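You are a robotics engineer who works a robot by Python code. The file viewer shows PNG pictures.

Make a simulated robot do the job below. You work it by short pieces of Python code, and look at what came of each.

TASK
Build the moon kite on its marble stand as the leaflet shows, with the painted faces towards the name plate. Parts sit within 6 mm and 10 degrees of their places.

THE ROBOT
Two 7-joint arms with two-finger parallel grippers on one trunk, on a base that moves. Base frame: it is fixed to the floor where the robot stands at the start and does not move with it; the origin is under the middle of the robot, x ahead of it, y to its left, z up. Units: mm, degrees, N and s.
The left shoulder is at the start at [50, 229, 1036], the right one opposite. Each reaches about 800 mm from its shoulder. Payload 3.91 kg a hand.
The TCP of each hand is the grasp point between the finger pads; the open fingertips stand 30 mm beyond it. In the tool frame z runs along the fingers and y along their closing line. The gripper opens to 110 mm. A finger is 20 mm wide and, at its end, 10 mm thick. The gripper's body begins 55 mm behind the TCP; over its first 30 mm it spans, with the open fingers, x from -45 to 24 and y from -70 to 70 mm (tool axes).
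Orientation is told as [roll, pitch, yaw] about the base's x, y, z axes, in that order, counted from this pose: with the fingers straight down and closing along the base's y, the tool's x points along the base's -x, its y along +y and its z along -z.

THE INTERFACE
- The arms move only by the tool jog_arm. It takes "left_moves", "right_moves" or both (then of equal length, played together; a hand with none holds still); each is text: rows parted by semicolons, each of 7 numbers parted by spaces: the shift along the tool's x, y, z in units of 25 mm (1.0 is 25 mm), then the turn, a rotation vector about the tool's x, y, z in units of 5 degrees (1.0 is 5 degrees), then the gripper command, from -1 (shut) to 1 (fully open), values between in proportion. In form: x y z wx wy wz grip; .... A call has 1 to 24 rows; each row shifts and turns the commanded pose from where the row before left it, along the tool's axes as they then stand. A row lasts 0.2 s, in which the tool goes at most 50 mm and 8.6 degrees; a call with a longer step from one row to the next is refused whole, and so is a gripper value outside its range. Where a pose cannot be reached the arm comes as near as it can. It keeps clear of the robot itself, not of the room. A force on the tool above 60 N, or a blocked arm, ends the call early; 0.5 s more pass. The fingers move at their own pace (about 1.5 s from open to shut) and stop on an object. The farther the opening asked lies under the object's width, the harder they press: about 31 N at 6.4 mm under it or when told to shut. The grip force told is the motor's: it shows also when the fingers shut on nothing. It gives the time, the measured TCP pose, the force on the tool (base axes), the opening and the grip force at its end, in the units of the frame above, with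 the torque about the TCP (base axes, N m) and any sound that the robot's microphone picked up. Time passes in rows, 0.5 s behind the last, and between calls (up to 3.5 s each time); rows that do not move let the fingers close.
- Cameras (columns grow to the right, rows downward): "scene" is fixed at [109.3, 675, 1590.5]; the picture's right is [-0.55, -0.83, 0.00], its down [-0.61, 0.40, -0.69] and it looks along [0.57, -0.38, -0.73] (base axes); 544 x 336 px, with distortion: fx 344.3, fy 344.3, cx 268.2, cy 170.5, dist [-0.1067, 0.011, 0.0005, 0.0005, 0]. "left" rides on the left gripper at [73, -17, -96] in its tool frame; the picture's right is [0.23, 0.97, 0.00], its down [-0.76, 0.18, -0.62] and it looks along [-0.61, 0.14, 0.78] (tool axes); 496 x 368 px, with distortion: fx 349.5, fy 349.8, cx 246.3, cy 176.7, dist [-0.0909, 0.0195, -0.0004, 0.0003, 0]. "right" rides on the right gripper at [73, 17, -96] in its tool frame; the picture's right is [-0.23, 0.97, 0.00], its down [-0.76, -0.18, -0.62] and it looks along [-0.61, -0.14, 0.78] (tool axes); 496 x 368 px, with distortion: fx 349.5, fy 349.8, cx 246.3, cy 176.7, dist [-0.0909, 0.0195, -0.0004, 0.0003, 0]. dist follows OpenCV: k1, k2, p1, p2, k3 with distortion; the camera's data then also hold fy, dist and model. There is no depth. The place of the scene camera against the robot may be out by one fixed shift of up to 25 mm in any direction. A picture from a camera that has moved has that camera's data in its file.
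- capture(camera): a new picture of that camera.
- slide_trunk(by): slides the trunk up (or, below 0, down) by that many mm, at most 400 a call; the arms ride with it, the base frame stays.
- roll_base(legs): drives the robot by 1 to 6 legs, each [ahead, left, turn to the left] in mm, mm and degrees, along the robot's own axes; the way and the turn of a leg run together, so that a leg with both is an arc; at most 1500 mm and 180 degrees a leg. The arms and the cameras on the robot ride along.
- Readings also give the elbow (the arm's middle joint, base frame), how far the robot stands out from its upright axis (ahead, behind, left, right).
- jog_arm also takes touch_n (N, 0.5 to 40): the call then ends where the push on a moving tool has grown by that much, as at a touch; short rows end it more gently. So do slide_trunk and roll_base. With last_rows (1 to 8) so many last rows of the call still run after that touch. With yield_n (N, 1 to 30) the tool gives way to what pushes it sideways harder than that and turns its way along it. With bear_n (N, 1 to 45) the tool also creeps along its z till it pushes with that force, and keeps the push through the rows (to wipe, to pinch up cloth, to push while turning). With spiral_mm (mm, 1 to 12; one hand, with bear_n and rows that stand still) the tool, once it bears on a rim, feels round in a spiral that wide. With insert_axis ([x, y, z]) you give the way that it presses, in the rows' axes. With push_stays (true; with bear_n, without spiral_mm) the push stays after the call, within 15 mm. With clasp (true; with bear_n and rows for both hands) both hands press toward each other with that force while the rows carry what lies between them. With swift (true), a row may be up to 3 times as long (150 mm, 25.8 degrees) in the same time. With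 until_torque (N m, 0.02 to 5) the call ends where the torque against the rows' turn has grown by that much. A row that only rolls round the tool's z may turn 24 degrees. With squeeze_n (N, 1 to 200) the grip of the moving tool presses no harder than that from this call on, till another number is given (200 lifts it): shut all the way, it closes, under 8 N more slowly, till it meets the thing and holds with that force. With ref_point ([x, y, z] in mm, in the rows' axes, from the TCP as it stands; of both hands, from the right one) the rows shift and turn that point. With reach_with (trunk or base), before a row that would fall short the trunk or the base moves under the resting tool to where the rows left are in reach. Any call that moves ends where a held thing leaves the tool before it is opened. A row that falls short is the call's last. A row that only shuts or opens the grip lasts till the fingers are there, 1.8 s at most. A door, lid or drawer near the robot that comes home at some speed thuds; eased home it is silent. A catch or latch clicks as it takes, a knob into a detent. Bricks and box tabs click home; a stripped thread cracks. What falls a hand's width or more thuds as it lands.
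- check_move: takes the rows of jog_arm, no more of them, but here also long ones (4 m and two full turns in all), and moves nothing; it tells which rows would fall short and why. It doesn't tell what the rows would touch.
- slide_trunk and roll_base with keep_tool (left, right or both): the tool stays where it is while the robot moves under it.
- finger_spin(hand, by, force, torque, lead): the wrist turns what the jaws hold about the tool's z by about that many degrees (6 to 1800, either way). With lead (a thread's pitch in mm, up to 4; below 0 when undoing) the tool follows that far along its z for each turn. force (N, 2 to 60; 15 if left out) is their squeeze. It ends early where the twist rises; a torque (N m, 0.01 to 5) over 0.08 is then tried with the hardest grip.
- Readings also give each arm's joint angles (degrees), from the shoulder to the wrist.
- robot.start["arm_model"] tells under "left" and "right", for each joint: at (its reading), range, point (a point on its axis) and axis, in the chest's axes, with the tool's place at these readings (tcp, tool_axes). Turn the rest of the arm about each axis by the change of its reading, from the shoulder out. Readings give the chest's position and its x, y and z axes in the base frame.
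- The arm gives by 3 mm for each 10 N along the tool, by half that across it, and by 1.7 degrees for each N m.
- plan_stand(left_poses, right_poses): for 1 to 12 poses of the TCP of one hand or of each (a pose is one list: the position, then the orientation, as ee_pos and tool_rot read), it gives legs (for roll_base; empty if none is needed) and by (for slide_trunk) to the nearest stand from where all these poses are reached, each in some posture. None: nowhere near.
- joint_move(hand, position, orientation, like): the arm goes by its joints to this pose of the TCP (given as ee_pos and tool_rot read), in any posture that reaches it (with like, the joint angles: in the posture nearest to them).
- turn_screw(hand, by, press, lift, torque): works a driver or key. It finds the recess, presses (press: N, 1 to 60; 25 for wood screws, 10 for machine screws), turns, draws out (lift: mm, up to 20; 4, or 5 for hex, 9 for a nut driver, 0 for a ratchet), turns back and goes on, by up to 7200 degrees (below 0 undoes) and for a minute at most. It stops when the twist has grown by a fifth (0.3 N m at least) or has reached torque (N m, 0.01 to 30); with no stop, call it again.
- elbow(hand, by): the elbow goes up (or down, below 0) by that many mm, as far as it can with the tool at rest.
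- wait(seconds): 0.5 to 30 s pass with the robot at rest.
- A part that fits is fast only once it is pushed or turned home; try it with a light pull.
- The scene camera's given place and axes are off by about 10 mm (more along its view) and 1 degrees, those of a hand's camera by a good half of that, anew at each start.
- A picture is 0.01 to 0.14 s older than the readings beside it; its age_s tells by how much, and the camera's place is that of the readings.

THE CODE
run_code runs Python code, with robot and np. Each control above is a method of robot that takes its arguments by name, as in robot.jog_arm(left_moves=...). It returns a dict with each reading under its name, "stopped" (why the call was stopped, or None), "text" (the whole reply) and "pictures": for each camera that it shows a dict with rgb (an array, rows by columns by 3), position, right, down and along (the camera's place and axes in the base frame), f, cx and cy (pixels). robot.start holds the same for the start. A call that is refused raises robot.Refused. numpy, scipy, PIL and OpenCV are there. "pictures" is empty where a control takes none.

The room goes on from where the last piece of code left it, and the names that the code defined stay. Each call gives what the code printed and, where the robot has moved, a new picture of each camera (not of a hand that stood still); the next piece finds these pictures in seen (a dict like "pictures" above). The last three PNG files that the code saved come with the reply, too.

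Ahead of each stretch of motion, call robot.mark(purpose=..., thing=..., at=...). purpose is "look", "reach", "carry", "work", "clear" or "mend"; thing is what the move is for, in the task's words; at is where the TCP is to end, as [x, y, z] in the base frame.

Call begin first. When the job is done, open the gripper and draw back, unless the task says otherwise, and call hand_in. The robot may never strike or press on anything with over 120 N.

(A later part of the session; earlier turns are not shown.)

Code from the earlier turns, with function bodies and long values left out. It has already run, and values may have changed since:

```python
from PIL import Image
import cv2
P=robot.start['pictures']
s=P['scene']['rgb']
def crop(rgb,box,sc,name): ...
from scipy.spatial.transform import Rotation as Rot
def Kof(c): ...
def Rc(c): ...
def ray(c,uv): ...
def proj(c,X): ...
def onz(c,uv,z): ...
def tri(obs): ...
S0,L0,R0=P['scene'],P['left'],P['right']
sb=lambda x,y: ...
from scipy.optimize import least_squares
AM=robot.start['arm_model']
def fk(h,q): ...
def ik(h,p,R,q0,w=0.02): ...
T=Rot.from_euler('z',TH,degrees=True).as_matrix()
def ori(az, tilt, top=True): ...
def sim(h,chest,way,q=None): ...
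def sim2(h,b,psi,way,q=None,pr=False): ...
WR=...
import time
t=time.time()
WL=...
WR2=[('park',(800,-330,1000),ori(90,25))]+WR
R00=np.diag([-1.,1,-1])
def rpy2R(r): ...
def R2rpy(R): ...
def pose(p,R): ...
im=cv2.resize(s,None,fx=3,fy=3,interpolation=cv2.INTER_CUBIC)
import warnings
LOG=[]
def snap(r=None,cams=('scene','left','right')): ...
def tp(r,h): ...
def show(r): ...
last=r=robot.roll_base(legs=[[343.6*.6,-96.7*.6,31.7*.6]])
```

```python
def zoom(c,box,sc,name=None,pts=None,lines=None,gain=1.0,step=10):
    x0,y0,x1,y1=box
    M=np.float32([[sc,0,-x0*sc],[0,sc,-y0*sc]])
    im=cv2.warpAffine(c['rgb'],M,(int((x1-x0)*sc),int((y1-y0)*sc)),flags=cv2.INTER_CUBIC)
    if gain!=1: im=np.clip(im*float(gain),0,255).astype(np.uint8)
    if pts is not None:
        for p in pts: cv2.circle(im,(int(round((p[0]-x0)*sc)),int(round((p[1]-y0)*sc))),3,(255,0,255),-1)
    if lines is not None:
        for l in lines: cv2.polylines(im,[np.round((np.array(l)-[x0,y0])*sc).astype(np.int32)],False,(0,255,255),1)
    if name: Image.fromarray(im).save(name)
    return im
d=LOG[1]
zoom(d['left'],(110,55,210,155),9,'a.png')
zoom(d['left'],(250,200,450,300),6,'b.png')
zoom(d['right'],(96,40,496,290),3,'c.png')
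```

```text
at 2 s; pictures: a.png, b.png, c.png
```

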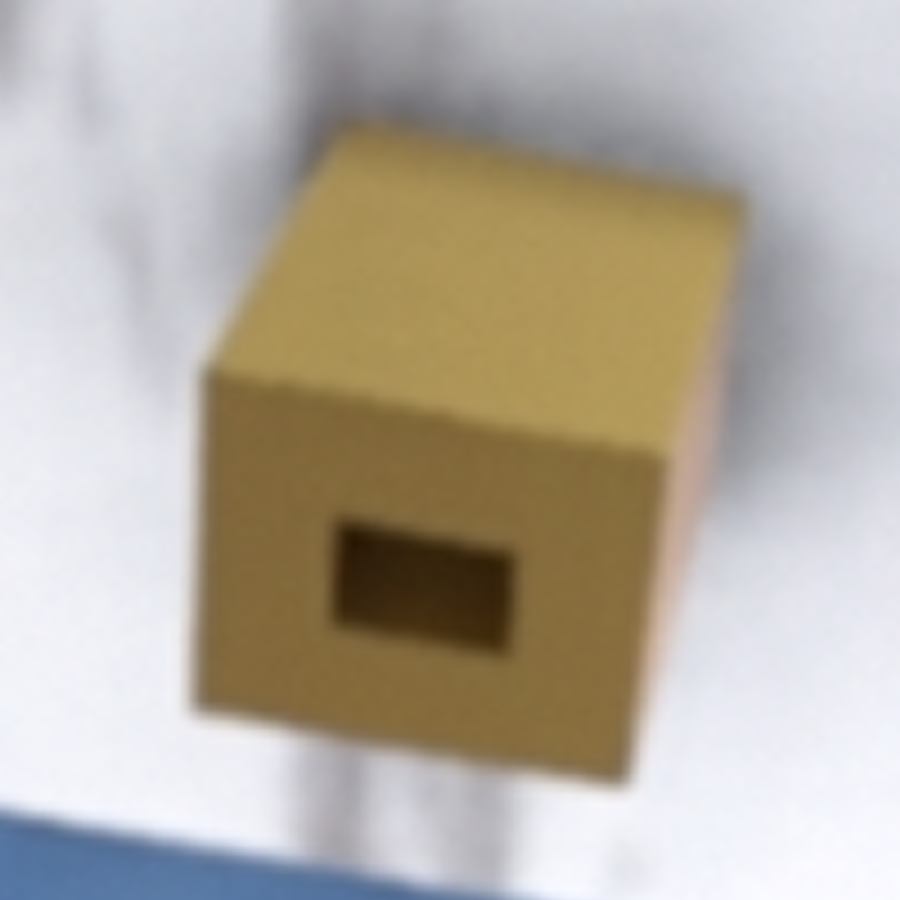

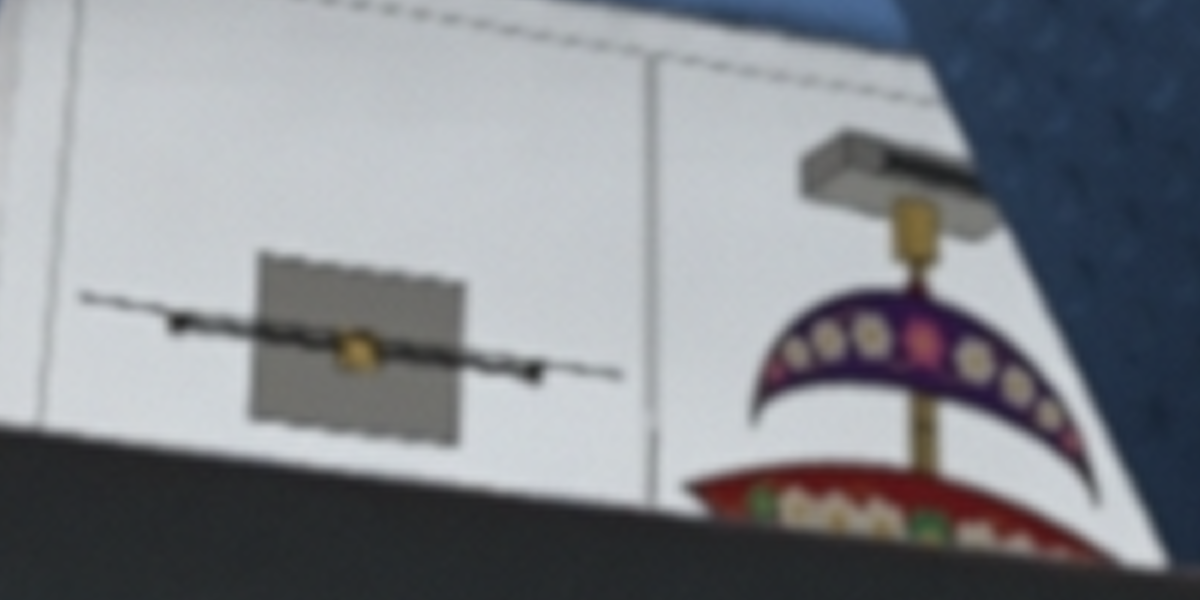

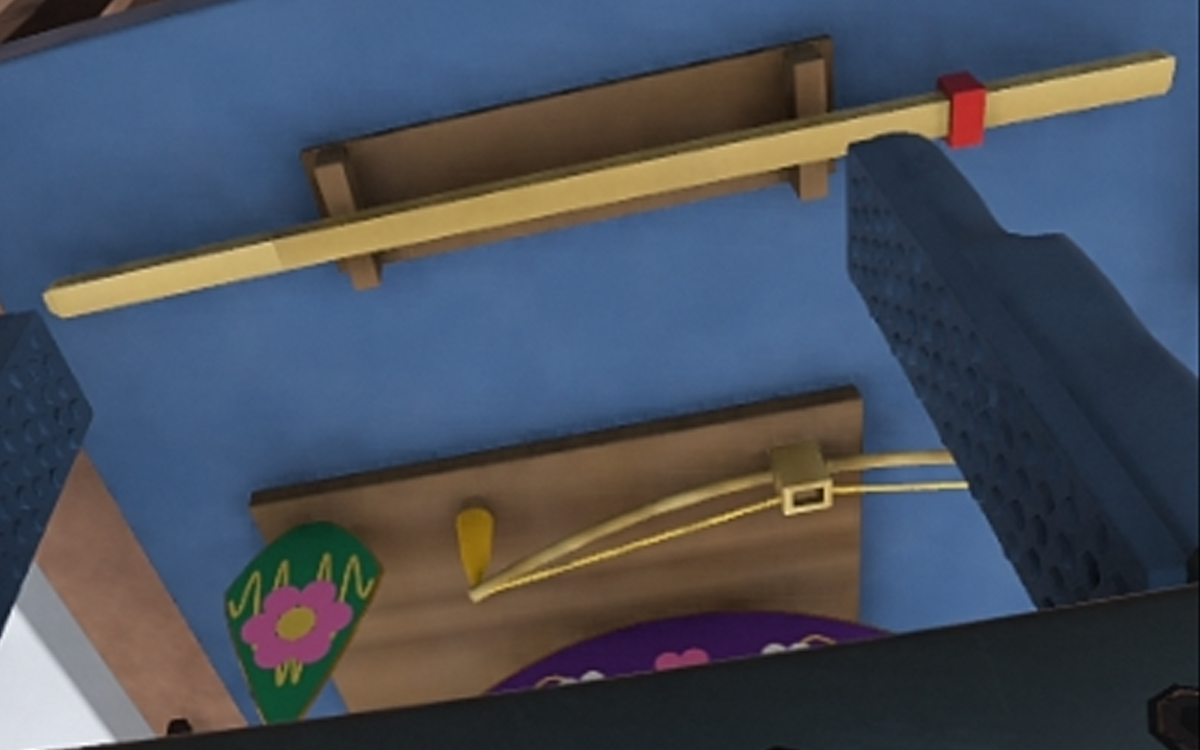

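```python
zoom(L0,(190,150,390,290),6,'a.png')
a=zoom(d['right'],(100,115,160,160),10);b=zoom(d['right'],(400,50,496,95),10)
Image.fromarray(np.hstack([a,b])).save('b.png')
zoom(d['left'],(40,0,310,190),4,'c.png')
WL=[('pre',(665,-200,830),ori(-90,90,False)),('pick',(665,-200,725),ori(-90,90,False)),('lift',(665,-150,850),ori(-90,80,False)),('ab',(700,81,940),ori(0,0,False)),('in',(700,81,865),ori(0,0,False)),('out',(650,81,880),ori(0,0,False)),('obs',(590,270,1080),ori(-65,15,False))]
for psi,b in [(-1,(192,-97,1036)),(12,(332,-118,1036))]:
    print(psi,b,sim2('left',b,psi,WL,pr=True))
    print(psi,b,sim2('right',b,psi,WL[:-1],pr=True))
```

```text
pre [ 84.  -5. -84.  66.  82. -93. -19.] err 0.0 elbow [ 550.   78. 1006.]
pick [ 76.  -7. -93.  60.  78. -82. -21.] err 0.0 elbow [541.  70. 960.]
lift [ 86.  10. -85.  82.  89. -85. -18.] err 0.0 elbow [ 554.  162. 1017.]
ab [ 40.  49. -56. 132. -24. -71.  75.] err 0.0 elbow [396. 352. 877.]
in [ 31.  48. -60. 125. -38. -66.  85.] err 0.0 elbow [372. 348. 853.]
out [ 27.  52. -61. 135. -40. -72.  83.] err 0.0 elbow [353. 361. 857.]
obs [ 75.  99. -60. 102. -18.  66. 113.] err 0.0 elbow [ 221.  440. 1054.]
-1 (192, -97, 1036) pre:17/j2 pick:16/j2 lift:30/j6 ab:12/j4 in:19/j4 out:8/j4 obs:42/j4
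pre [ 85.  28. -86.  94. -94.  92. -26.] err 0.0 elbow [ 517. -461. 1012.]
pick [  77.   27.  -94.   89. -102.   80.  -27.] err 0.0 elbow [ 514. -454.  971.]
lift [ 96.  14. -98.  85. -87.  94. -21.] err 0.0 elbow [ 541. -389. 1064.]
ab [  97.  -23. -115.   78. -164.   95.  -65.] err 0.7 elbow [ 517. -194. 1064.]
in [  93.  -23. -122.   78. -164.   92.  -58.] err 19.9 elbow [ 519. -195. 1038.]
out [  93.  -23. -118.   87. -164.  101.  -59.] err 19.7 elbow [ 519. -194. 1043.]
-1 (192, -97, 1036) pre:23/j6 pick:34/j6 lift:21/j6 ab:0/j2 in:-19/j2 out:-19/j2
pre [ 84. -11. -88.  90.  84. -93.  -1.] err 0.0 elbow [ 642.  100. 1006.]
pick [ 75. -12. -99.  86.  75. -83.  -3.] err 0.0 elbow [632.  96. 954.]
lift [ 86.   4. -87. 104.  87. -84.  -2.] err 0.0 elbow [ 636.  182. 1017.]
ab [-18. -23. -15. 144.   6. -40. -31.] err 20.1 elbow [290. -21. 761.]
in [-25.  -8. -15. 140.   3. -27. -16.] err 2.1 elbow [234.  47. 750.]
out [-39. -18. -12. 144.  35. -23. -54.] err 18.0 elbow [190. -15. 794.]
obs [  25.   49.   33.  111.  128. -101.  -27.] err 14.7 elbow [380. 373. 867.]
12 (332, -118, 1036) pre:11/j2 pick:11/j2 lift:26/j2 ab:-20/j4 in:4/j4 out:-17/j4 obs:14/j6
pre [ 82.  48. -85. 135. -95.  93.   8.] err 0.0 elbow [ 688. -499. 1007.]
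pick [  72.   47.  -98.  130. -113.   82.    7.] err 0.0 elbow [ 683. -496.  965.]
lift [ 97.  30. -96. 125. -84.  94.  16.] err 0.0 elbow [ 728. -410. 1066.]
ab [ 111.  -23. -116.  102. -141.  115.  -48.] err 21.1 elbow [ 658. -142. 1125.]
in [  95.  -23. -122.   97. -153.  115.  -48.] err 30.0 elbow [ 672. -140. 1052.]
out [ 101.  -23. -118.  106. -147.  115.  -46.] err 56.5 elbow [ 669. -140. 1080.]
12 (332, -118, 1036) pre:9/j4 pick:14/j4 lift:19/j4 ab:-21/j6 in:-29/j2 out:-56/j2
at 2 s; pictures: a.png, b.png, c.png
```

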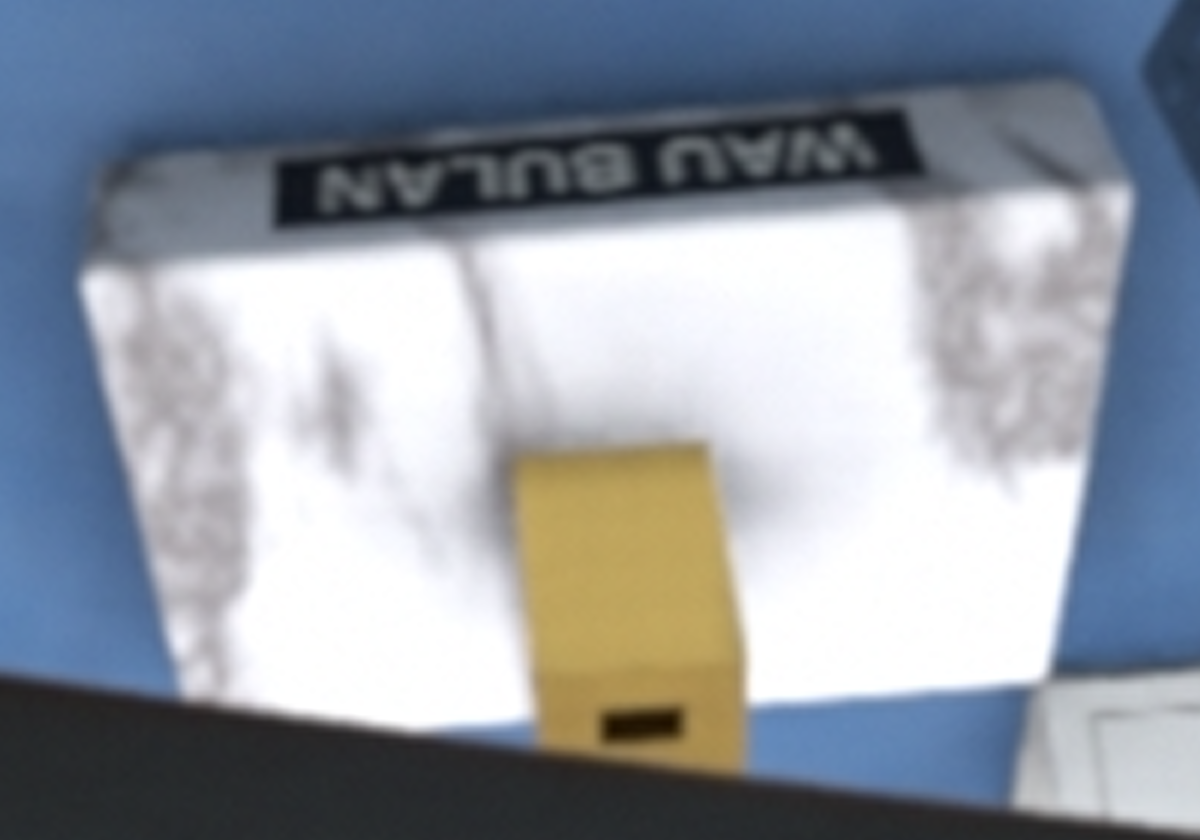

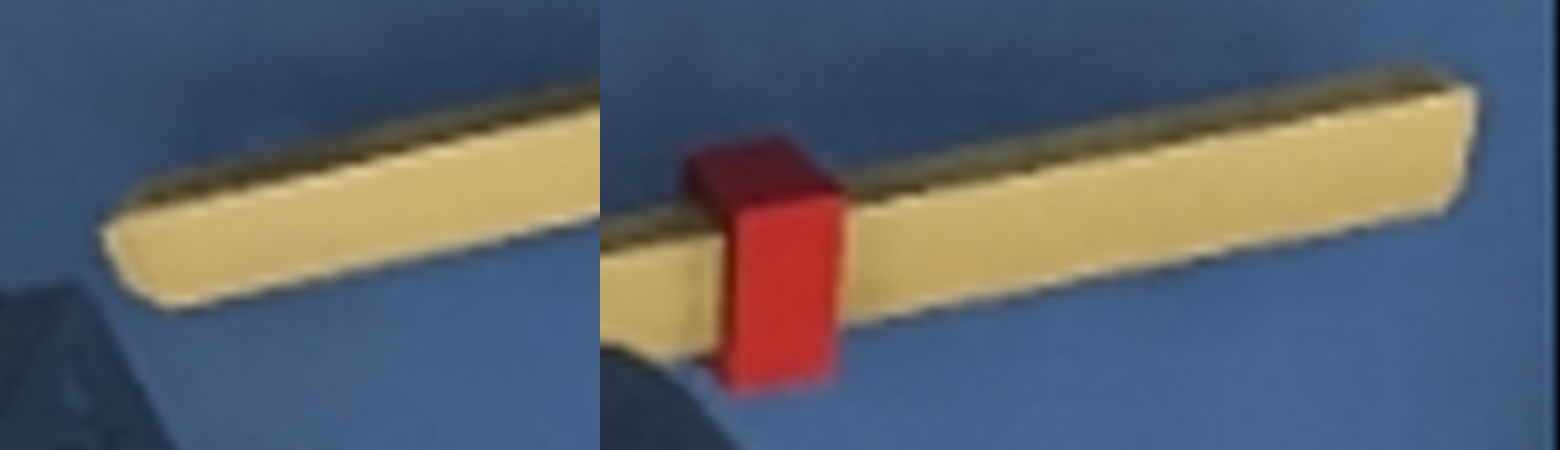

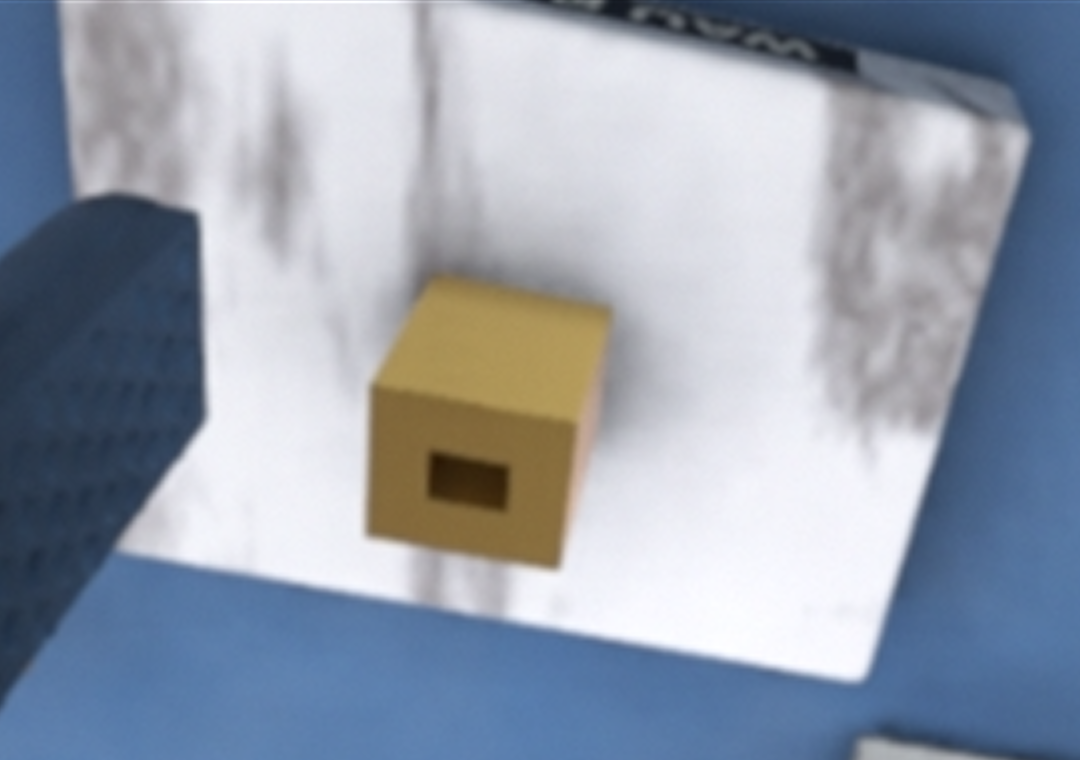

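```python
def avg(h,idx): return dict(rgb=np.mean([LOG[i][h]['rgb'].astype(float) for i in idx],0).astype(np.uint8))
def toolcam(h):
    sg=-1 if h=='left' else 1
    pos=np.array([73,17*sg,-96.]); al=np.array([-0.6063,-0.1424*sg,0.7824]); rt=np.array([-0.2283*sg,0.9736,0]); dn=np.cross(al,rt)
    return dict(L0,position=pos,right=rt,down=dn,along=al)
for h in ('left','right'):
    print(proj(toolcam(h),[(x,y,30) for y in(-55,55) for x in (10,-10)]))
a=np.hstack([zoom(LOG[1]['left'],(0,30,120,170),6,gain=1.6),zoom(LOG[1]['left'],(370,100,490,240),6,gain=1.6)]);Image.fromarray(a).save('a.png')
a=np.hstack([zoom(LOG[0]['right'],(20,120,140,260),6,gain=1.6),zoom(LOG[0]['right'],(370,70,490,210),6,gain=1.6)]);Image.fromarray(a).save('b.png')
a=np.vstack([zoom(avg('left',[0,1]),(0,220,496,368),3,gain=2.2),zoom(avg('right',[0,1]),(0,220,496,368),3,gain=2.2)]);Image.fromarray(a).save('c.png')
```

```text
[[112.36  79.43]
 [112.13 123.79]
 [376.93 135.32]
 [357.59 171.48]]
[[115.76 135.34]
 [135.08 171.49]
 [380.36  79.38]
 [380.57 123.77]]
at 2 s; pictures: a.png, b.png, c.png
```

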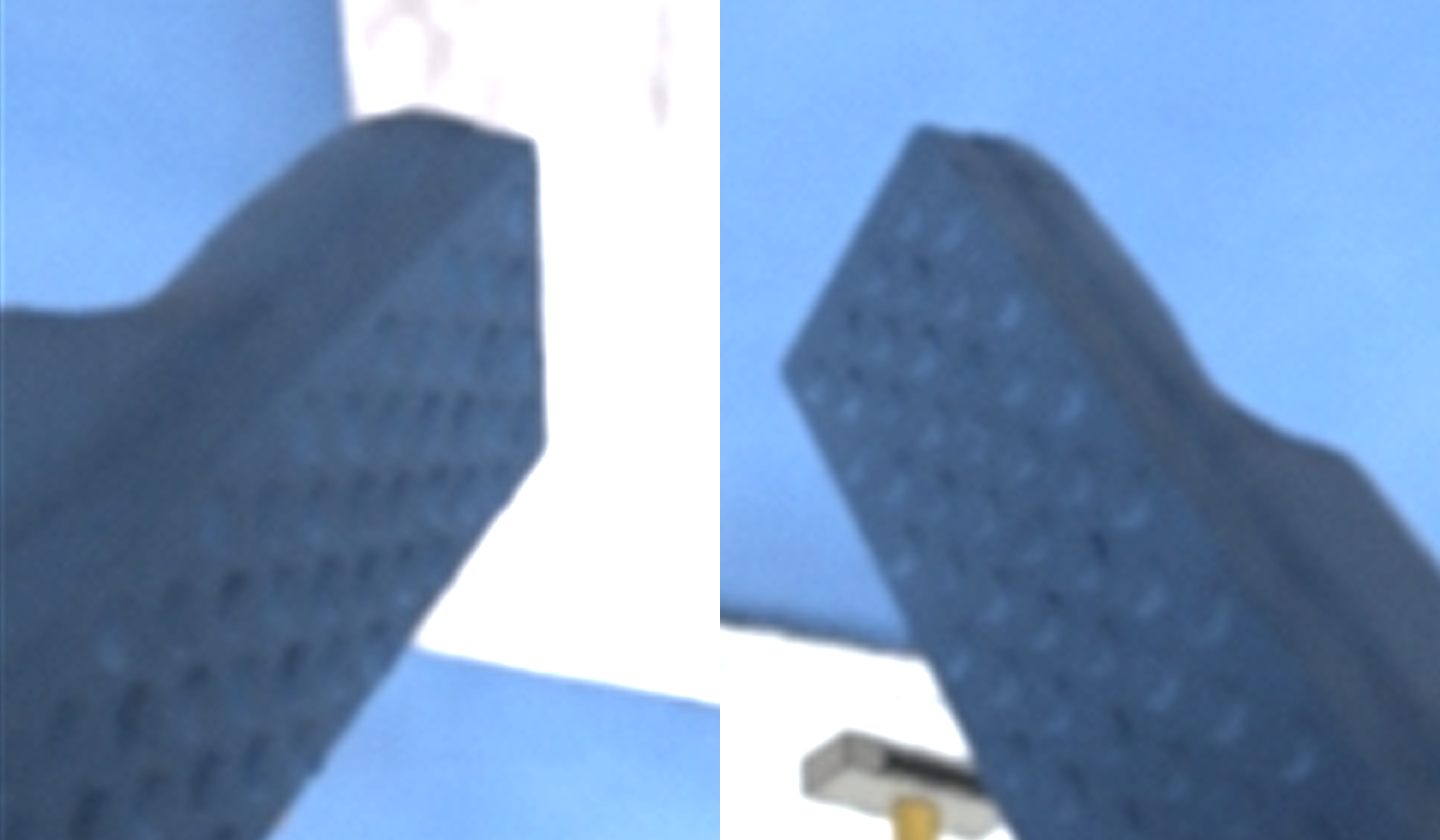

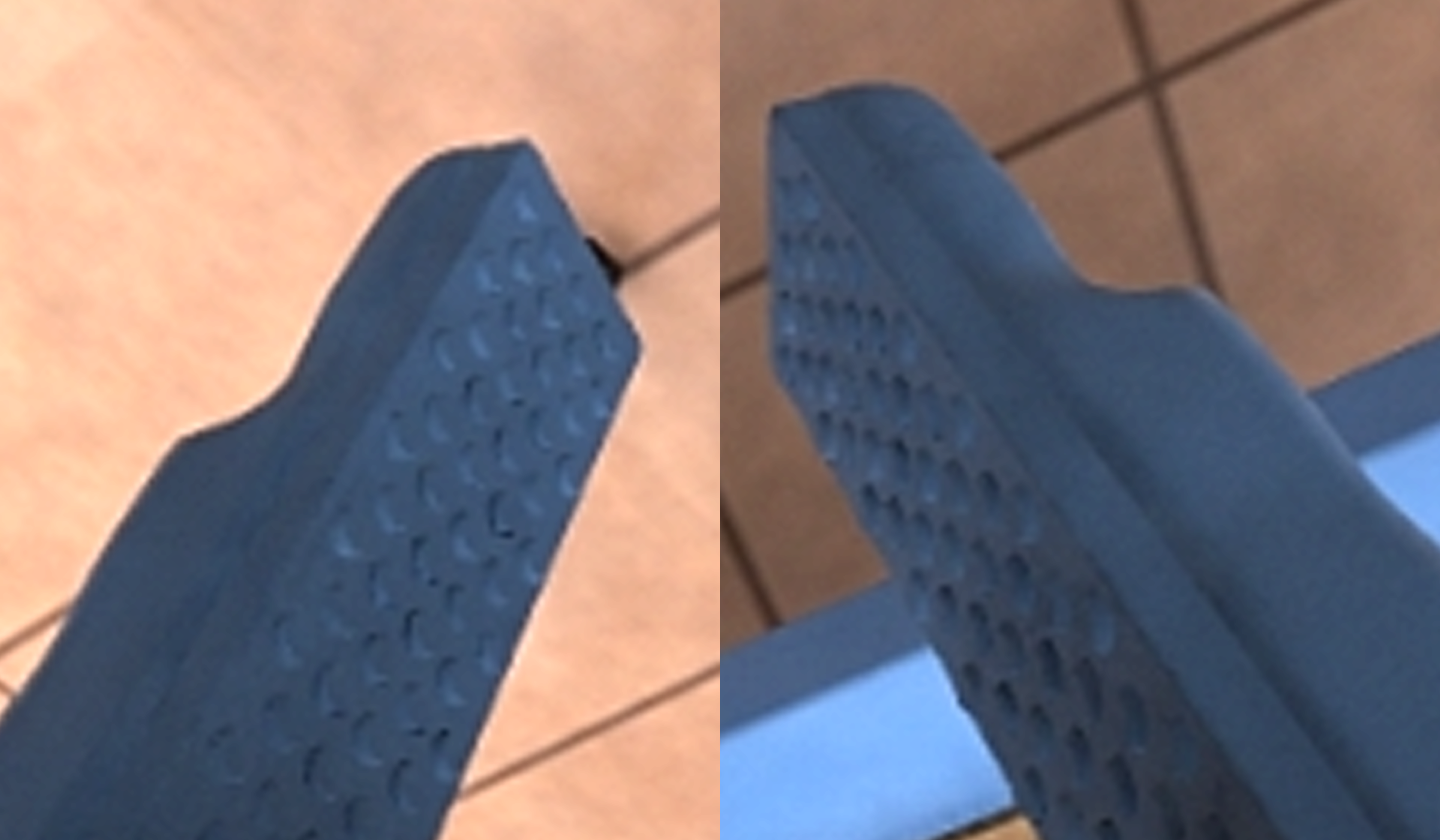

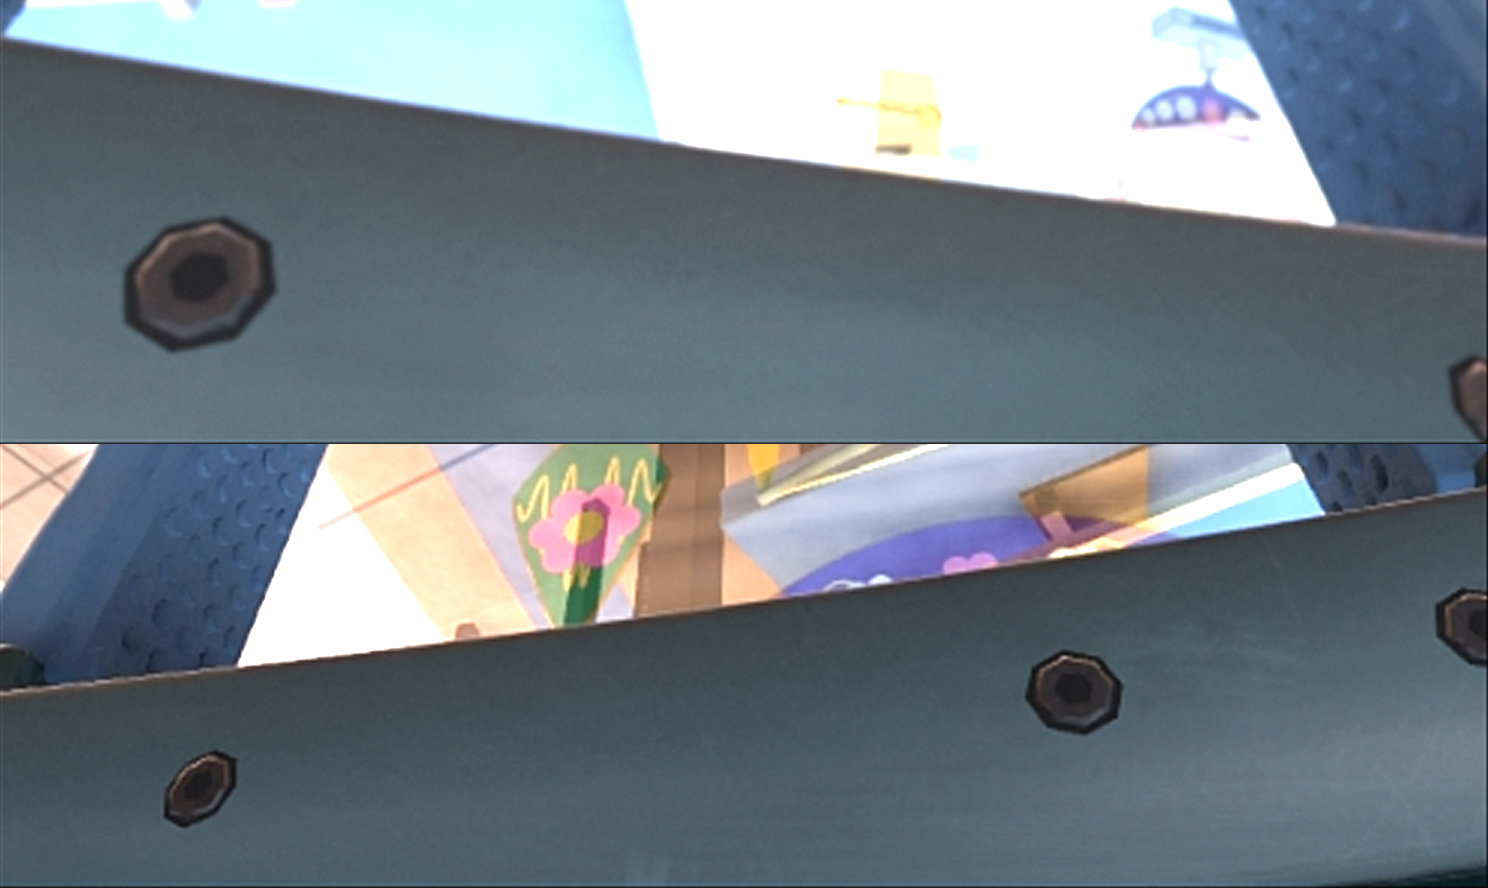

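```python
PAR={}  # name -> [value, prior, sigma]
def par(n,v,sg): 
    v=np.atleast_1d(np.array(v,float)); PAR[n]=[v.copy(),v.copy(),np.ones_like(v)*sg]
def V(): return {k:v[0] for k,v in PAR.items()}
rv=lambda d:cv2.Rodrigues(np.radians(np.array(d,float)))[0]
TC={h:(toolcam(h)['position'],Rc(toolcam(h))) for h in('left','right')}
par('left',[0]*6,np.array([6,6,15,.7,.7,.7]));par('right',[0]*6,np.array([6,6,15,.7,.7,.7]));par('scene',[0]*6,np.array([20,20,30,1.2,1.2,1.2]))
_tp={}
def toolpose(i,h):
    if (i,h) not in _tp:
        c=LOG[i][h]; R=T.T@Rc(c)@TC[h][1].T; p=T.T@c['position']-R@TC[h][0]
        p2,R2=tp(LOG[i]['r'],h)
        _tp[i,h]=((p+p2)/2,Rot.from_matrix([R,R2]).mean().as_matrix())
    return _tp[i,h]
def tool(v,i,h):
    p,R=toolpose(i,h); k='n%d%s'%(i,h)
    if k in v: p=p+v[k][:3]; R=rv(v[k][3:])@R
    return p,R
def campose(v,i,h):
    if h=='scene': p,R=T.T@S0['position'],T.T@Rc(S0)
    elif i is None: p,R=TC[h]
    else:
        a,B=tool(v,i,h); p,R=a+B@TC[h][0],B@TC[h][1]
    return p+R@v[h][:3],R@rv(v[h][3:])
def cam(i,h):
    p,R=campose(V(),i,h); return dict(LOG[i or 0][h],position=p,right=R[:,0],down=R[:,1],along=R[:,2])
def pj(h,pR,X):
    c=P[h]; x=(np.array(X,float)-pR[0])@pR[1]; a,b=x[0]/x[2],x[1]/x[2]; r2=a*a+b*b; k=c['dist']; f=1+k[0]*r2+k[1]*r2*r2
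    return np.array([c['f']*(a*f+2*k[2]*a*b+k[3]*(r2+2*a*a))+c['cx'],c['fy']*(b*f+k[2]*(r2+2*b*b)+2*k[3]*a*b)+c['cy']])
OBS=[]
def ob(i,h,f,uv,sg=.5,line=None):
    if h!='scene' and i is not None and 'n%d%s'%(i,h) not in PAR: par('n%d%s'%(i,h),[0]*6,np.array([.5]*3+[.07]*3))
    n=None
    if line is not None:
        q=cv2.undistortPointsIter(np.array([[uv]],float),Kof(P[h]),P[h]['dist'],None,None,(3,50,1e-9))[0,0]; n=np.r_[q,1]
    OBS.append((i,h,f,np.array(uv,float),sg,line,n))
def resid(v):
    cp={};out=[]
    for i,h,f,uv,sg,line,n in OBS:
        k=(0 if h=='scene' else i,h)
        if k not in cp: cp[k]=campose(v,i,h)
        if line is None: out.append((pj(h,cp[k],f(v))-uv)/sg)
        else:
            p,R=cp[k]; N=np.cross((f(v)-p)@R,(line(v)-p)@R); out.append(np.array([P[h]['f']*(N@n)/np.hypot(N[0],N[1])/sg,0]))
    return np.array(out)
def solve(keys=None,pr=None,bad=2.5):
    keys=keys or list(PAR); sz=np.cumsum([0]+[len(PAR[k][0]) for k in keys]); v=V()
    x0=np.concatenate([PAR[k][0] for k in keys]); m=np.concatenate([PAR[k][1] for k in keys]); sg=np.concatenate([PAR[k][2] for k in keys])
    def f(x):
        for j,k in enumerate(keys): v[k]=x[sz[j]:sz[j+1]]
        return np.r_[resid(v).ravel(),(x-m)/sg]
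    r=least_squares(f,x0,loss='soft_l1',f_scale=2,x_scale='jac',max_nfev=25); sd=np.sqrt(np.diag(np.linalg.inv(r.jac.T@r.jac)))
    for j,k in enumerate(keys):
        PAR[k][0]=r.x[sz[j]:sz[j+1]].copy()
        if (pr is None and k[0]!='n') or (pr and k in pr): print(k,PAR[k][0],'+-',sd[sz[j]:sz[j+1]])
    e=resid(V()); print('rms',np.sqrt((e**2).mean()).round(2))
    for j,(o,x) in enumerate(zip(OBS,e)):
        if np.abs(x).max()>bad: print('  bad',j,o[0],o[1],o[3],x*o[4])
Z=lambda x0,y0,sc:(lambda x,y:(x0+x/sc,y0+y/sc))
par('fing',[10,30],np.array([.5,.5])); par('screw',[24,22,-68],np.array([2,10,10]))
fg=lambda sx,sy,dz=0,g=55:(lambda v:np.array([sx*v['fing'][0],sy*g,v['fing'][1]-dz]))
for h,pts in dict(left=[(89.3,53.7),(91,105.3),(403,120.3),(380,162)],right=[(108.2,142.8),(127.2,178.3),(378.3,87.8),(378.7,131.3)]).items():
    for (sx,sy),uv in zip([(1,-1),(-1,-1),(1,1),(-1,1)],pts): ob(None,h,fg(sx,sy),uv)
for h,sx,sy,uv in [('left',-1,-1,(265/6,30+838/6)),('left',-1,1,(420,100+838/6)),('right',-1,-1,(20+440/6,120+838/6)),('right',-1,1,(420,70+800/6)),('right',1,-1,(70,120+555/6)),('right',1,1,(370+550/6,70+815/6))]:
    ob(None,h,fg(sx,sy),uv,1.5,line=fg(sx,sy,30))
sw=lambda sy:(lambda v:v['screw']*[1,sy,1])
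ob(None,'left',sw(-1),(66.7,313),1);ob(None,'right',sw(-1),(66.7,334.3),1);ob(None,'right',sw(1),(357.7,302),1);ob(None,'left',sw(1),(497,353),3)
# stand: u v ztop yaw | socket a b, hole a b, slab a b, socket height
par('st',[714,81,765,0],30);par('sd',[17,15,6.5,4.5,80,60,45],10)
def stp(k,su,sv,dn=0):
    def f(v):
        s_,d_=v['st'],v['sd']; return s_[:3]+rv([0,0,s_[3]])@np.array([su*d_[2*k+1],sv*d_[2*k],-dn*d_[6]])
    return f
z=Z(110,55,9)
for f,p in [(stp(0,-1,-1),(205,368)),(stp(0,-1,1),(670,453)),(stp(0,1,1),(632,787)),(stp(0,1,-1),(193,711)),(stp(1,-1,-1),(334,516)),(stp(1,-1,1),(516,551)),(stp(1,1,1),(510,657)),(stp(1,1,-1),(332,622)),(stp(0,-1,-1,1),(345,120)),(stp(0,-1,1,1),(748,197))]: ob(1,'left',f,z(*p))
z=Z(40,0,4)
ob(1,'left',stp(2,-1,1,1),z(1032,128));ob(1,'left',stp(2,1,1,1),z(865,684));ob(1,'left',stp(2,1,1,1),z(125,552),line=stp(2,1,-1,1));ob(1,'left',stp(2,-1,-1,1),z(66,100),line=stp(2,1,-1,1))
z=Z(190,150,6)
for f,p in [(stp(2,-1,-1,1),(80,272)),(stp(2,-1,1,1),(1133,185)),(stp(2,1,1,1),(1050,679)),(stp(0,-1,-1,1),(514,456)),(stp(0,-1,1,1),(707,441)),(stp(0,-1,-1),(532,674)),(stp(0,-1,1),(746,660)),(stp(1,0,0),(642,725))]: ob(0,'left',f,z(*p))
for f,p in [(stp(1,0,0),(414,802)),(stp(2,1,-1,1),(415,715)),(stp(2,-1,-1,1),(594,815)),(stp(2,-1,1,1),(415,1020)),(stp(2,1,1,1),(228,905))]: ob(0,'scene',f,sb(*p))
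# lying spine: foot end centre u v z, yaw | half width, half thickness, length, collar centre, collar half w, half t, half len
par('sp',[665,-55,708,0],30);par('spd',[6,4,380,75,9,7,5],np.array([1,1,30,20,3,3,3]))
def spp(l,su,sz,col=None):
    def f(v):
        s_,d_=v['sp'],v['spd']
        loc=[su*d_[0],-l*d_[2],sz*d_[1]] if col is None else [su*d_[4],-d_[3]-col*d_[6],sz*d_[5]]
        return s_[:3]+rv([0,0,s_[3]])@np.array(loc)
    return f
z=Z(340,50,10)
for f,p in [(spp(0,-1,1),(1478,84)),(spp(0,1,1),(1459,210)),(spp(0,-1,1,-1),(845,190)),(spp(0,-1,1,1),(738,208)),(spp(0,1,1,-1),(833,378)),(spp(0,1,1,1),(727,395)),(spp(0,-1,-1,1),(682,153)),(spp(0,-1,-1,-1),(788,136))]: ob(1,'right',f,z(*p),.7)
ob(1,'right',spp(0,-1,-1),z(1130,112),line=spp(1,-1,-1))
z=Z(100,115,10)
ob(1,'right',spp(1,-1,1),z(100,226),.7);ob(1,'right',spp(1,1,1),z(152,316),.7);ob(1,'right',spp(0,-1,-1),z(400,122),line=spp(1,-1,-1))
ob(0,'left',spp(0,0,1,0),(268/3-.33,130+252/3-.33),1);ob(0,'left',spp(0,0,1),(480/3-.33,130+231/3-.33),1)
ob(0,'scene',spp(0,0,0),sb(626,757),.8);ob(0,'scene',spp(0,0,0,0),sb(696,680),.8);ob(0,'scene',spp(1,0,1),sb(945,390),.8)
def pt(n,init,obs,sg=.7):
    if n not in PAR: par(n,init,100)
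    for i,h,uv in obs: ob(i,h,lambda v:v[n],uv,sg)
pt('tc',[580,-470,690],[(0,'scene',sb(1072,440)),(0,'right',(220+85/4-.37,130+468/4-.37)),(1,'right',(59.5,71.5))],1)
z=Z(96,40,3)
pt('b2',[800,-140,700],[(0,'scene',sb(533,574)),(1,'right',z(863,397))]);pt('b3',[800,-400,700],[(0,'scene',sb(755,357)),(1,'right',z(249,505))])
t=time.time();solve();print(time.time()-t)
```

```text
left [-1.27  2.86 22.83 -0.   -0.06  0.3 ] +- [0.31 0.5  0.44 0.18 0.13 0.09]
right [ 1.73 -2.5   3.6   0.43  0.19 -0.29] +- [0.45 0.55 0.45 0.19 0.17 0.09]
scene [4.82 2.4  4.38 0.65 0.18 0.63] +- [ 9.54 10.83  8.79  0.55  0.48  0.41]
fing [ 9.54 29.97] +- [0.08 0.5 ]
screw [ 23.22  24.51 -62.72] +- [0.75 0.36 0.64]
st [713.    73.4  772.05  -0.47] +- [1.11 0.51 1.28 0.16]
sd [15.81 13.5   6.31  4.28 79.35 59.42 45.3 ] +- [0.15 0.18 0.17 0.19 0.47 0.4  0.45]
sp [661.83 -50.95 721.75  -0.53] +- [1.15 0.87 1.61 0.15]
spd [  6.3    3.91 386.94  67.73   9.75   7.09   5.11] +- [0.32 0.52 1.83 0.59 0.32 0.53 0.27]
tc [ 579.24 -472.65  693.75] +- [1.79 2.56 3.47]
b2 [ 785.3  -147.25  709.66] +- [2.72 1.4  3.23]
b3 [ 784.   -411.05  706.69] +- [4.92 3.43 5.85]
rms 0.52
1.692054033279419
at 2 s; pictures: none, as the robot has not moved
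```

```python
from scipy.spatial.transform import Slerp
def path(p0,R0_,way,step=32,astep=7.5,smooth=True):
    ps=[np.array(p0,float)]+[np.array(w[0],float) for w in way]; Rs=[R0_]+[w[1] for w in way]
    c=[max(np.linalg.norm(ps[i+1]-ps[i])/step,np.degrees(Rot.from_matrix(Rs[i+1]@Rs[i].T).magnitude())/astep,1e-3) for i in range(len(way))]
    cs=np.r_[0,np.cumsum(c)]; L=cs[-1]
    n=max(1,int(np.ceil(L))); w=np.ones(n)
    if smooth and L>2: 
        n=int(np.ceil(L-1)); w=np.r_[.5,np.ones(n),.5]
    ts=np.clip(np.cumsum(w)/w.sum()*L,0,L); sl=Slerp(cs,Rot.from_matrix(Rs)); ps=np.array(ps)
    return [(np.array([np.interp(t,cs,ps[:,k]) for k in range(3)]),sl(t).as_matrix()) for t in ts]
def rows(p,R,poses,g):
    out=[]
    for i,(a,B) in enumerate(poses):
        d=R.T@(a-p)/25; w=np.degrees(Rot.from_matrix(R.T@B).as_rotvec())/5
        out.append(' '.join('%.4f'%x for x in np.r_[d,w,g if np.isscalar(g) else g[i]])); p,R=a,B
    return out
G=lambda gap:gap/55-1
def cur(h): return toolpose(len(LOG)-1,h) if LOG[-1]['r'] is last and h in LOG[-1] else tp(last,h)
def chk(h,way):
    p,R=cur(h); r=robot.check_move(**{h+'_moves':';'.join(rows(p,R,[(np.array(a,float),B) for a,B in way],1))}); print(r['text'])
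for be,top in((25,True),(0,False),(20,False)):
    Rp=ori(-90,90+be) if top else ori(90,90-be)
    Rm=ori(-90,90) if top else ori(90,90)
    Rf=ori(0,be,top)
    WL=[('m',(660,-50,880),Rm),('pre',(660,-240,820),Rp),('pick',(660,-205,738),Rp),('lift',(660,-180,850),Rp),('ab',(700,73,950),Rf),('in',(700,73,875),Rf),('out',(655,73,895),Rf)]
    print(be,top,sim2('left',(192,-97,1036),-1,WL,pr=True))
    chk('left',[w[1:] for w in WL])
```

```text
m [ 88.  22. -81.  92.  88. -98. 161.] err 0.0 elbow [ 542.  224. 1028.]
pre [  85.  -23.  -90.   45.   76. -106.  158.] err 27.7 elbow [ 520.  -13. 1011.]
pick [  74.  -23.  -90.   40.   64. -103.  154.] err 18.0 elbow [510. -13. 957.]
lift [  94.  -18. -101.   50.   92. -107.  157.] err 0.0 elbow [ 531.   10. 1053.]
ab [ 122.   51. -147.  133.  164.   63.  130.] err 78.3 elbow [ 432.  361. 1130.]
in [  9. -23.  -1. 129. 164.  72. -13.] err 67.1 elbow [310.   9. 758.]
out [  6. -20.  -6. 139. 164.  79. -11.] err 1.4 elbow [292.  23. 749.]
25 True m:11/j7 pre:-27/j2 pick:-10/j2 lift:4/j2 ab:-78/j3 in:-3/j5 out:0/j5
left hand would fall short: row 2, 3, 4, 5, 6, 7 (row 2: the arm would meet the other arm; short by 40.0 mm and 5.0 degrees; another posture of the arm reaches the last pose; with reach_with the robot looks for a place from which the rows are in reach)
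m [ 89.  22. -82.  92.  89. -97. -19.] err 0.0 elbow [ 542.  224. 1032.]
pre [ 87. -13. -92.  56.  89. -88. -19.] err 0.0 elbow [ 541.   36. 1022.]
pick [ 80.  -7. -97.  62.  84. -80. -19.] err 0.0 elbow [545.  68. 980.]
lift [ 92.  -1. -93.  72.  93. -88. -17.] err 0.0 elbow [ 555.  102. 1048.]
ab [ 54.  51. -70. 132. -21. -76.  82.] err 0.0 elbow [422. 359. 918.]
in [ 45.  50. -75. 126. -34. -73.  91.] err 0.0 elbow [405. 354. 890.]
out [ 43.  53. -74. 136. -35. -79.  87.] err 0.0 elbow [391. 365. 892.]
0 False m:17/j6 pre:9/j2 pick:15/j2 lift:22/j2 ab:11/j4 in:18/j4 out:8/j4
every row is in reach
m [ 89.  22. -82.  92.  89. -97. -19.] err 0.0 elbow [ 542.  224. 1032.]
pre [  85.  -23.  -90.   44.   78. -103.  -23.] err 17.0 elbow [ 520.  -13. 1013.]
pick [ 76. -23. -95.  39.  73. -99. -26.] err 7.5 elbow [513. -13. 968.]
lift [  95.  -15. -100.   55.   93. -102.  -21.] err 0.0 elbow [ 538.   28. 1058.]
ab [ 76.  53. -80. 133.  14. -82.  82.] err 0.0 elbow [447. 363. 991.]
in [ 67.  53. -86. 129.   0. -78.  88.] err 0.0 elbow [439. 362. 957.]
out [ 67.  55. -85. 139.   1. -85.  87.] err 0.0 elbow [430. 370. 962.]
20 False m:17/j6 pre:-17/j2 pick:0/j2 lift:8/j2 ab:11/j4 in:14/j4 out:4/j4
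left hand would fall short: row 2, 3 (row 2: the arm would meet the other arm; short by 31.0 mm and 3.0 degrees; another posture of the arm reaches the last pose; with reach_with the robot looks for a place from which the rows are in reach)
at 2 s; pictures: scene
```

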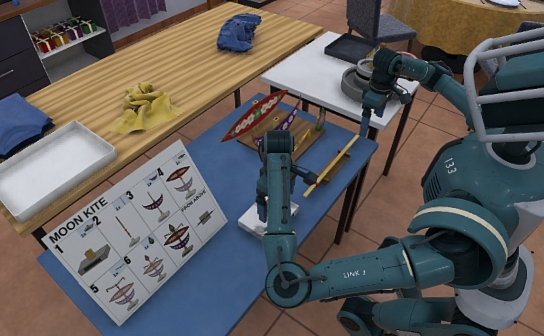

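```python
GR={'left':1.0,'right':1.0}
def go(left=None,right=None,gl=None,gr=None,step=32,astep=7.5,hold=0,check=True,cams=('scene','left','right'),smooth=True,**kw):
    global last
    ways={h:w for h,w in(('left',left),('right',right)) if w is not None}; ps={}
    if gl is not None: GR['left']=gl
    if gr is not None: GR['right']=gr
    for h,w in ways.items(): ps[h]=path(*cur(h),w,step,astep,smooth) if w else [cur(h)]
    n=max(len(p) for p in ps.values())
    for h,w in ways.items():
        f=1.0
        while w and len(ps[h])<n-1 and f>.2:
            f*=.96; q=path(*cur(h),w,step*f,astep*f,smooth)
            if len(q)>n: break
            ps[h]=q
        ps[h]+=[ps[h][-1]]*(n+hold-len(ps[h]))
    rw={h:rows(*cur(h),ps[h],GR[h]) for h in ps}; n+=hold
    k=int(np.ceil(n/24)); m=int(np.ceil(n/k))
    for j in range(0,n,m):
        a={h+'_moves':';'.join(rw[h][j:j+m]) for h in rw}
        if check:
            c=robot.check_move(**a)['text']
            if 'every row is in reach' not in c: print('NOT MOVED',j,c); return None
        last=robot.jog_arm(**a,**kw)
        if last['stopped']: break
    show(last); snap(last,cams); return last
def mark(p,t,at): robot.mark(purpose=p,thing=t,at=[round(float(x),1) for x in T@np.array(at,float)])
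mark('reach','spine of the moon kite',(660.4,-205,738))
go(left=[((660.4,-203,800),ori(89.5,90))],right=[((680,-370,1000),ori(78,13))],gl=G(48));
```

```text
stopped: None t 6.4 base [212.1, -22.6, 18.8] chest [212.9, -22.9, 1035.8]
left [ 660.  -202.9  801.5] z [-0.002, 0.0, -1.0] x [0.009, 1.0, 0.0] F [-0.5 -0.1  0. ] M [-0.01 -0.02  0.02] gap 48.4 0.1 
   q [80.1, -6.5, -84.5, 64.7, 78.4, -91.7, -19.0] elb [546.  77. 988.]
right [ 680.4 -368.8 1000.9] z [0.204, 0.953, -0.225] x [0.048, 0.22, 0.974] F [-0.5  0.6 -0.8] M [ 0.01 -0.01 -0.01] gap 110.0 0.1 
   q [64.9, 69.6, -56.2, 89.0, -27.8, 66.4, -72.9] elb [ 351. -611.  995.]
left joints allow a turn about the tool's z of : [150.0, -210.0]
right joints allow a turn about the tool's z of : [260.0, -120.0]
snap 2
at 6 s; pictures: scene, right, left
```

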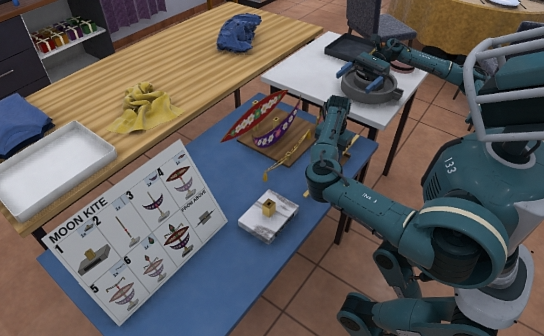

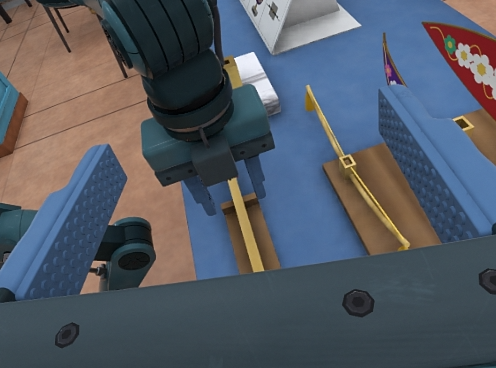

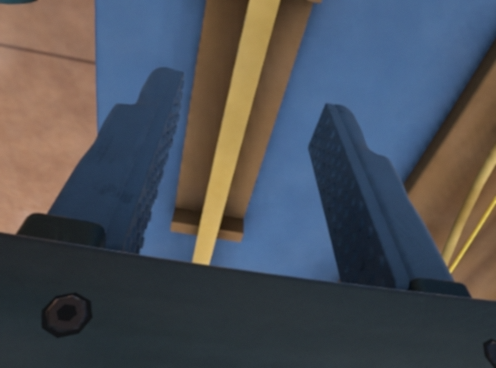

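```python
def spl(v): return [[spp(l,su,sz)(v) for l in np.linspace(0,1,30)] for su in(-1,1) for sz in (1,)]
def stl(v): return [[stp(k,a,b,dn)(v) for a,b in((1,1),(1,-1),(-1,-1),(-1,1),(1,1))] for k,dn in((0,0),(1,0),(2,1))]
def pl(c,L):
    out=[]
    for l in L:
        l=np.array(l); x=(l-c['position'])@Rc(c); ok=(x[:,2]>10)&(np.hypot(x[:,0],x[:,1])<1.1*x[:,2])
        if ok.sum()>1: out.append(proj(c,l[ok]))
    return out
c=cam(2,'left');zoom(c,(150,0,350,270),4,'a.png',lines=pl(c,spl(V())),pts=proj(cam(None,'left'),[fg(a,b,0,24.2)(V()) for a in(1,-1) for b in (1,-1)]))
c=cam(2,'right');zoom(c,(196,0,496,280),4,'b.png',lines=pl(c,spl(V())+stl(V())))
zoom(c,(210,40,330,130),10,'c.png');
```

```text
at 6 s; pictures: a.png, b.png, c.png
```

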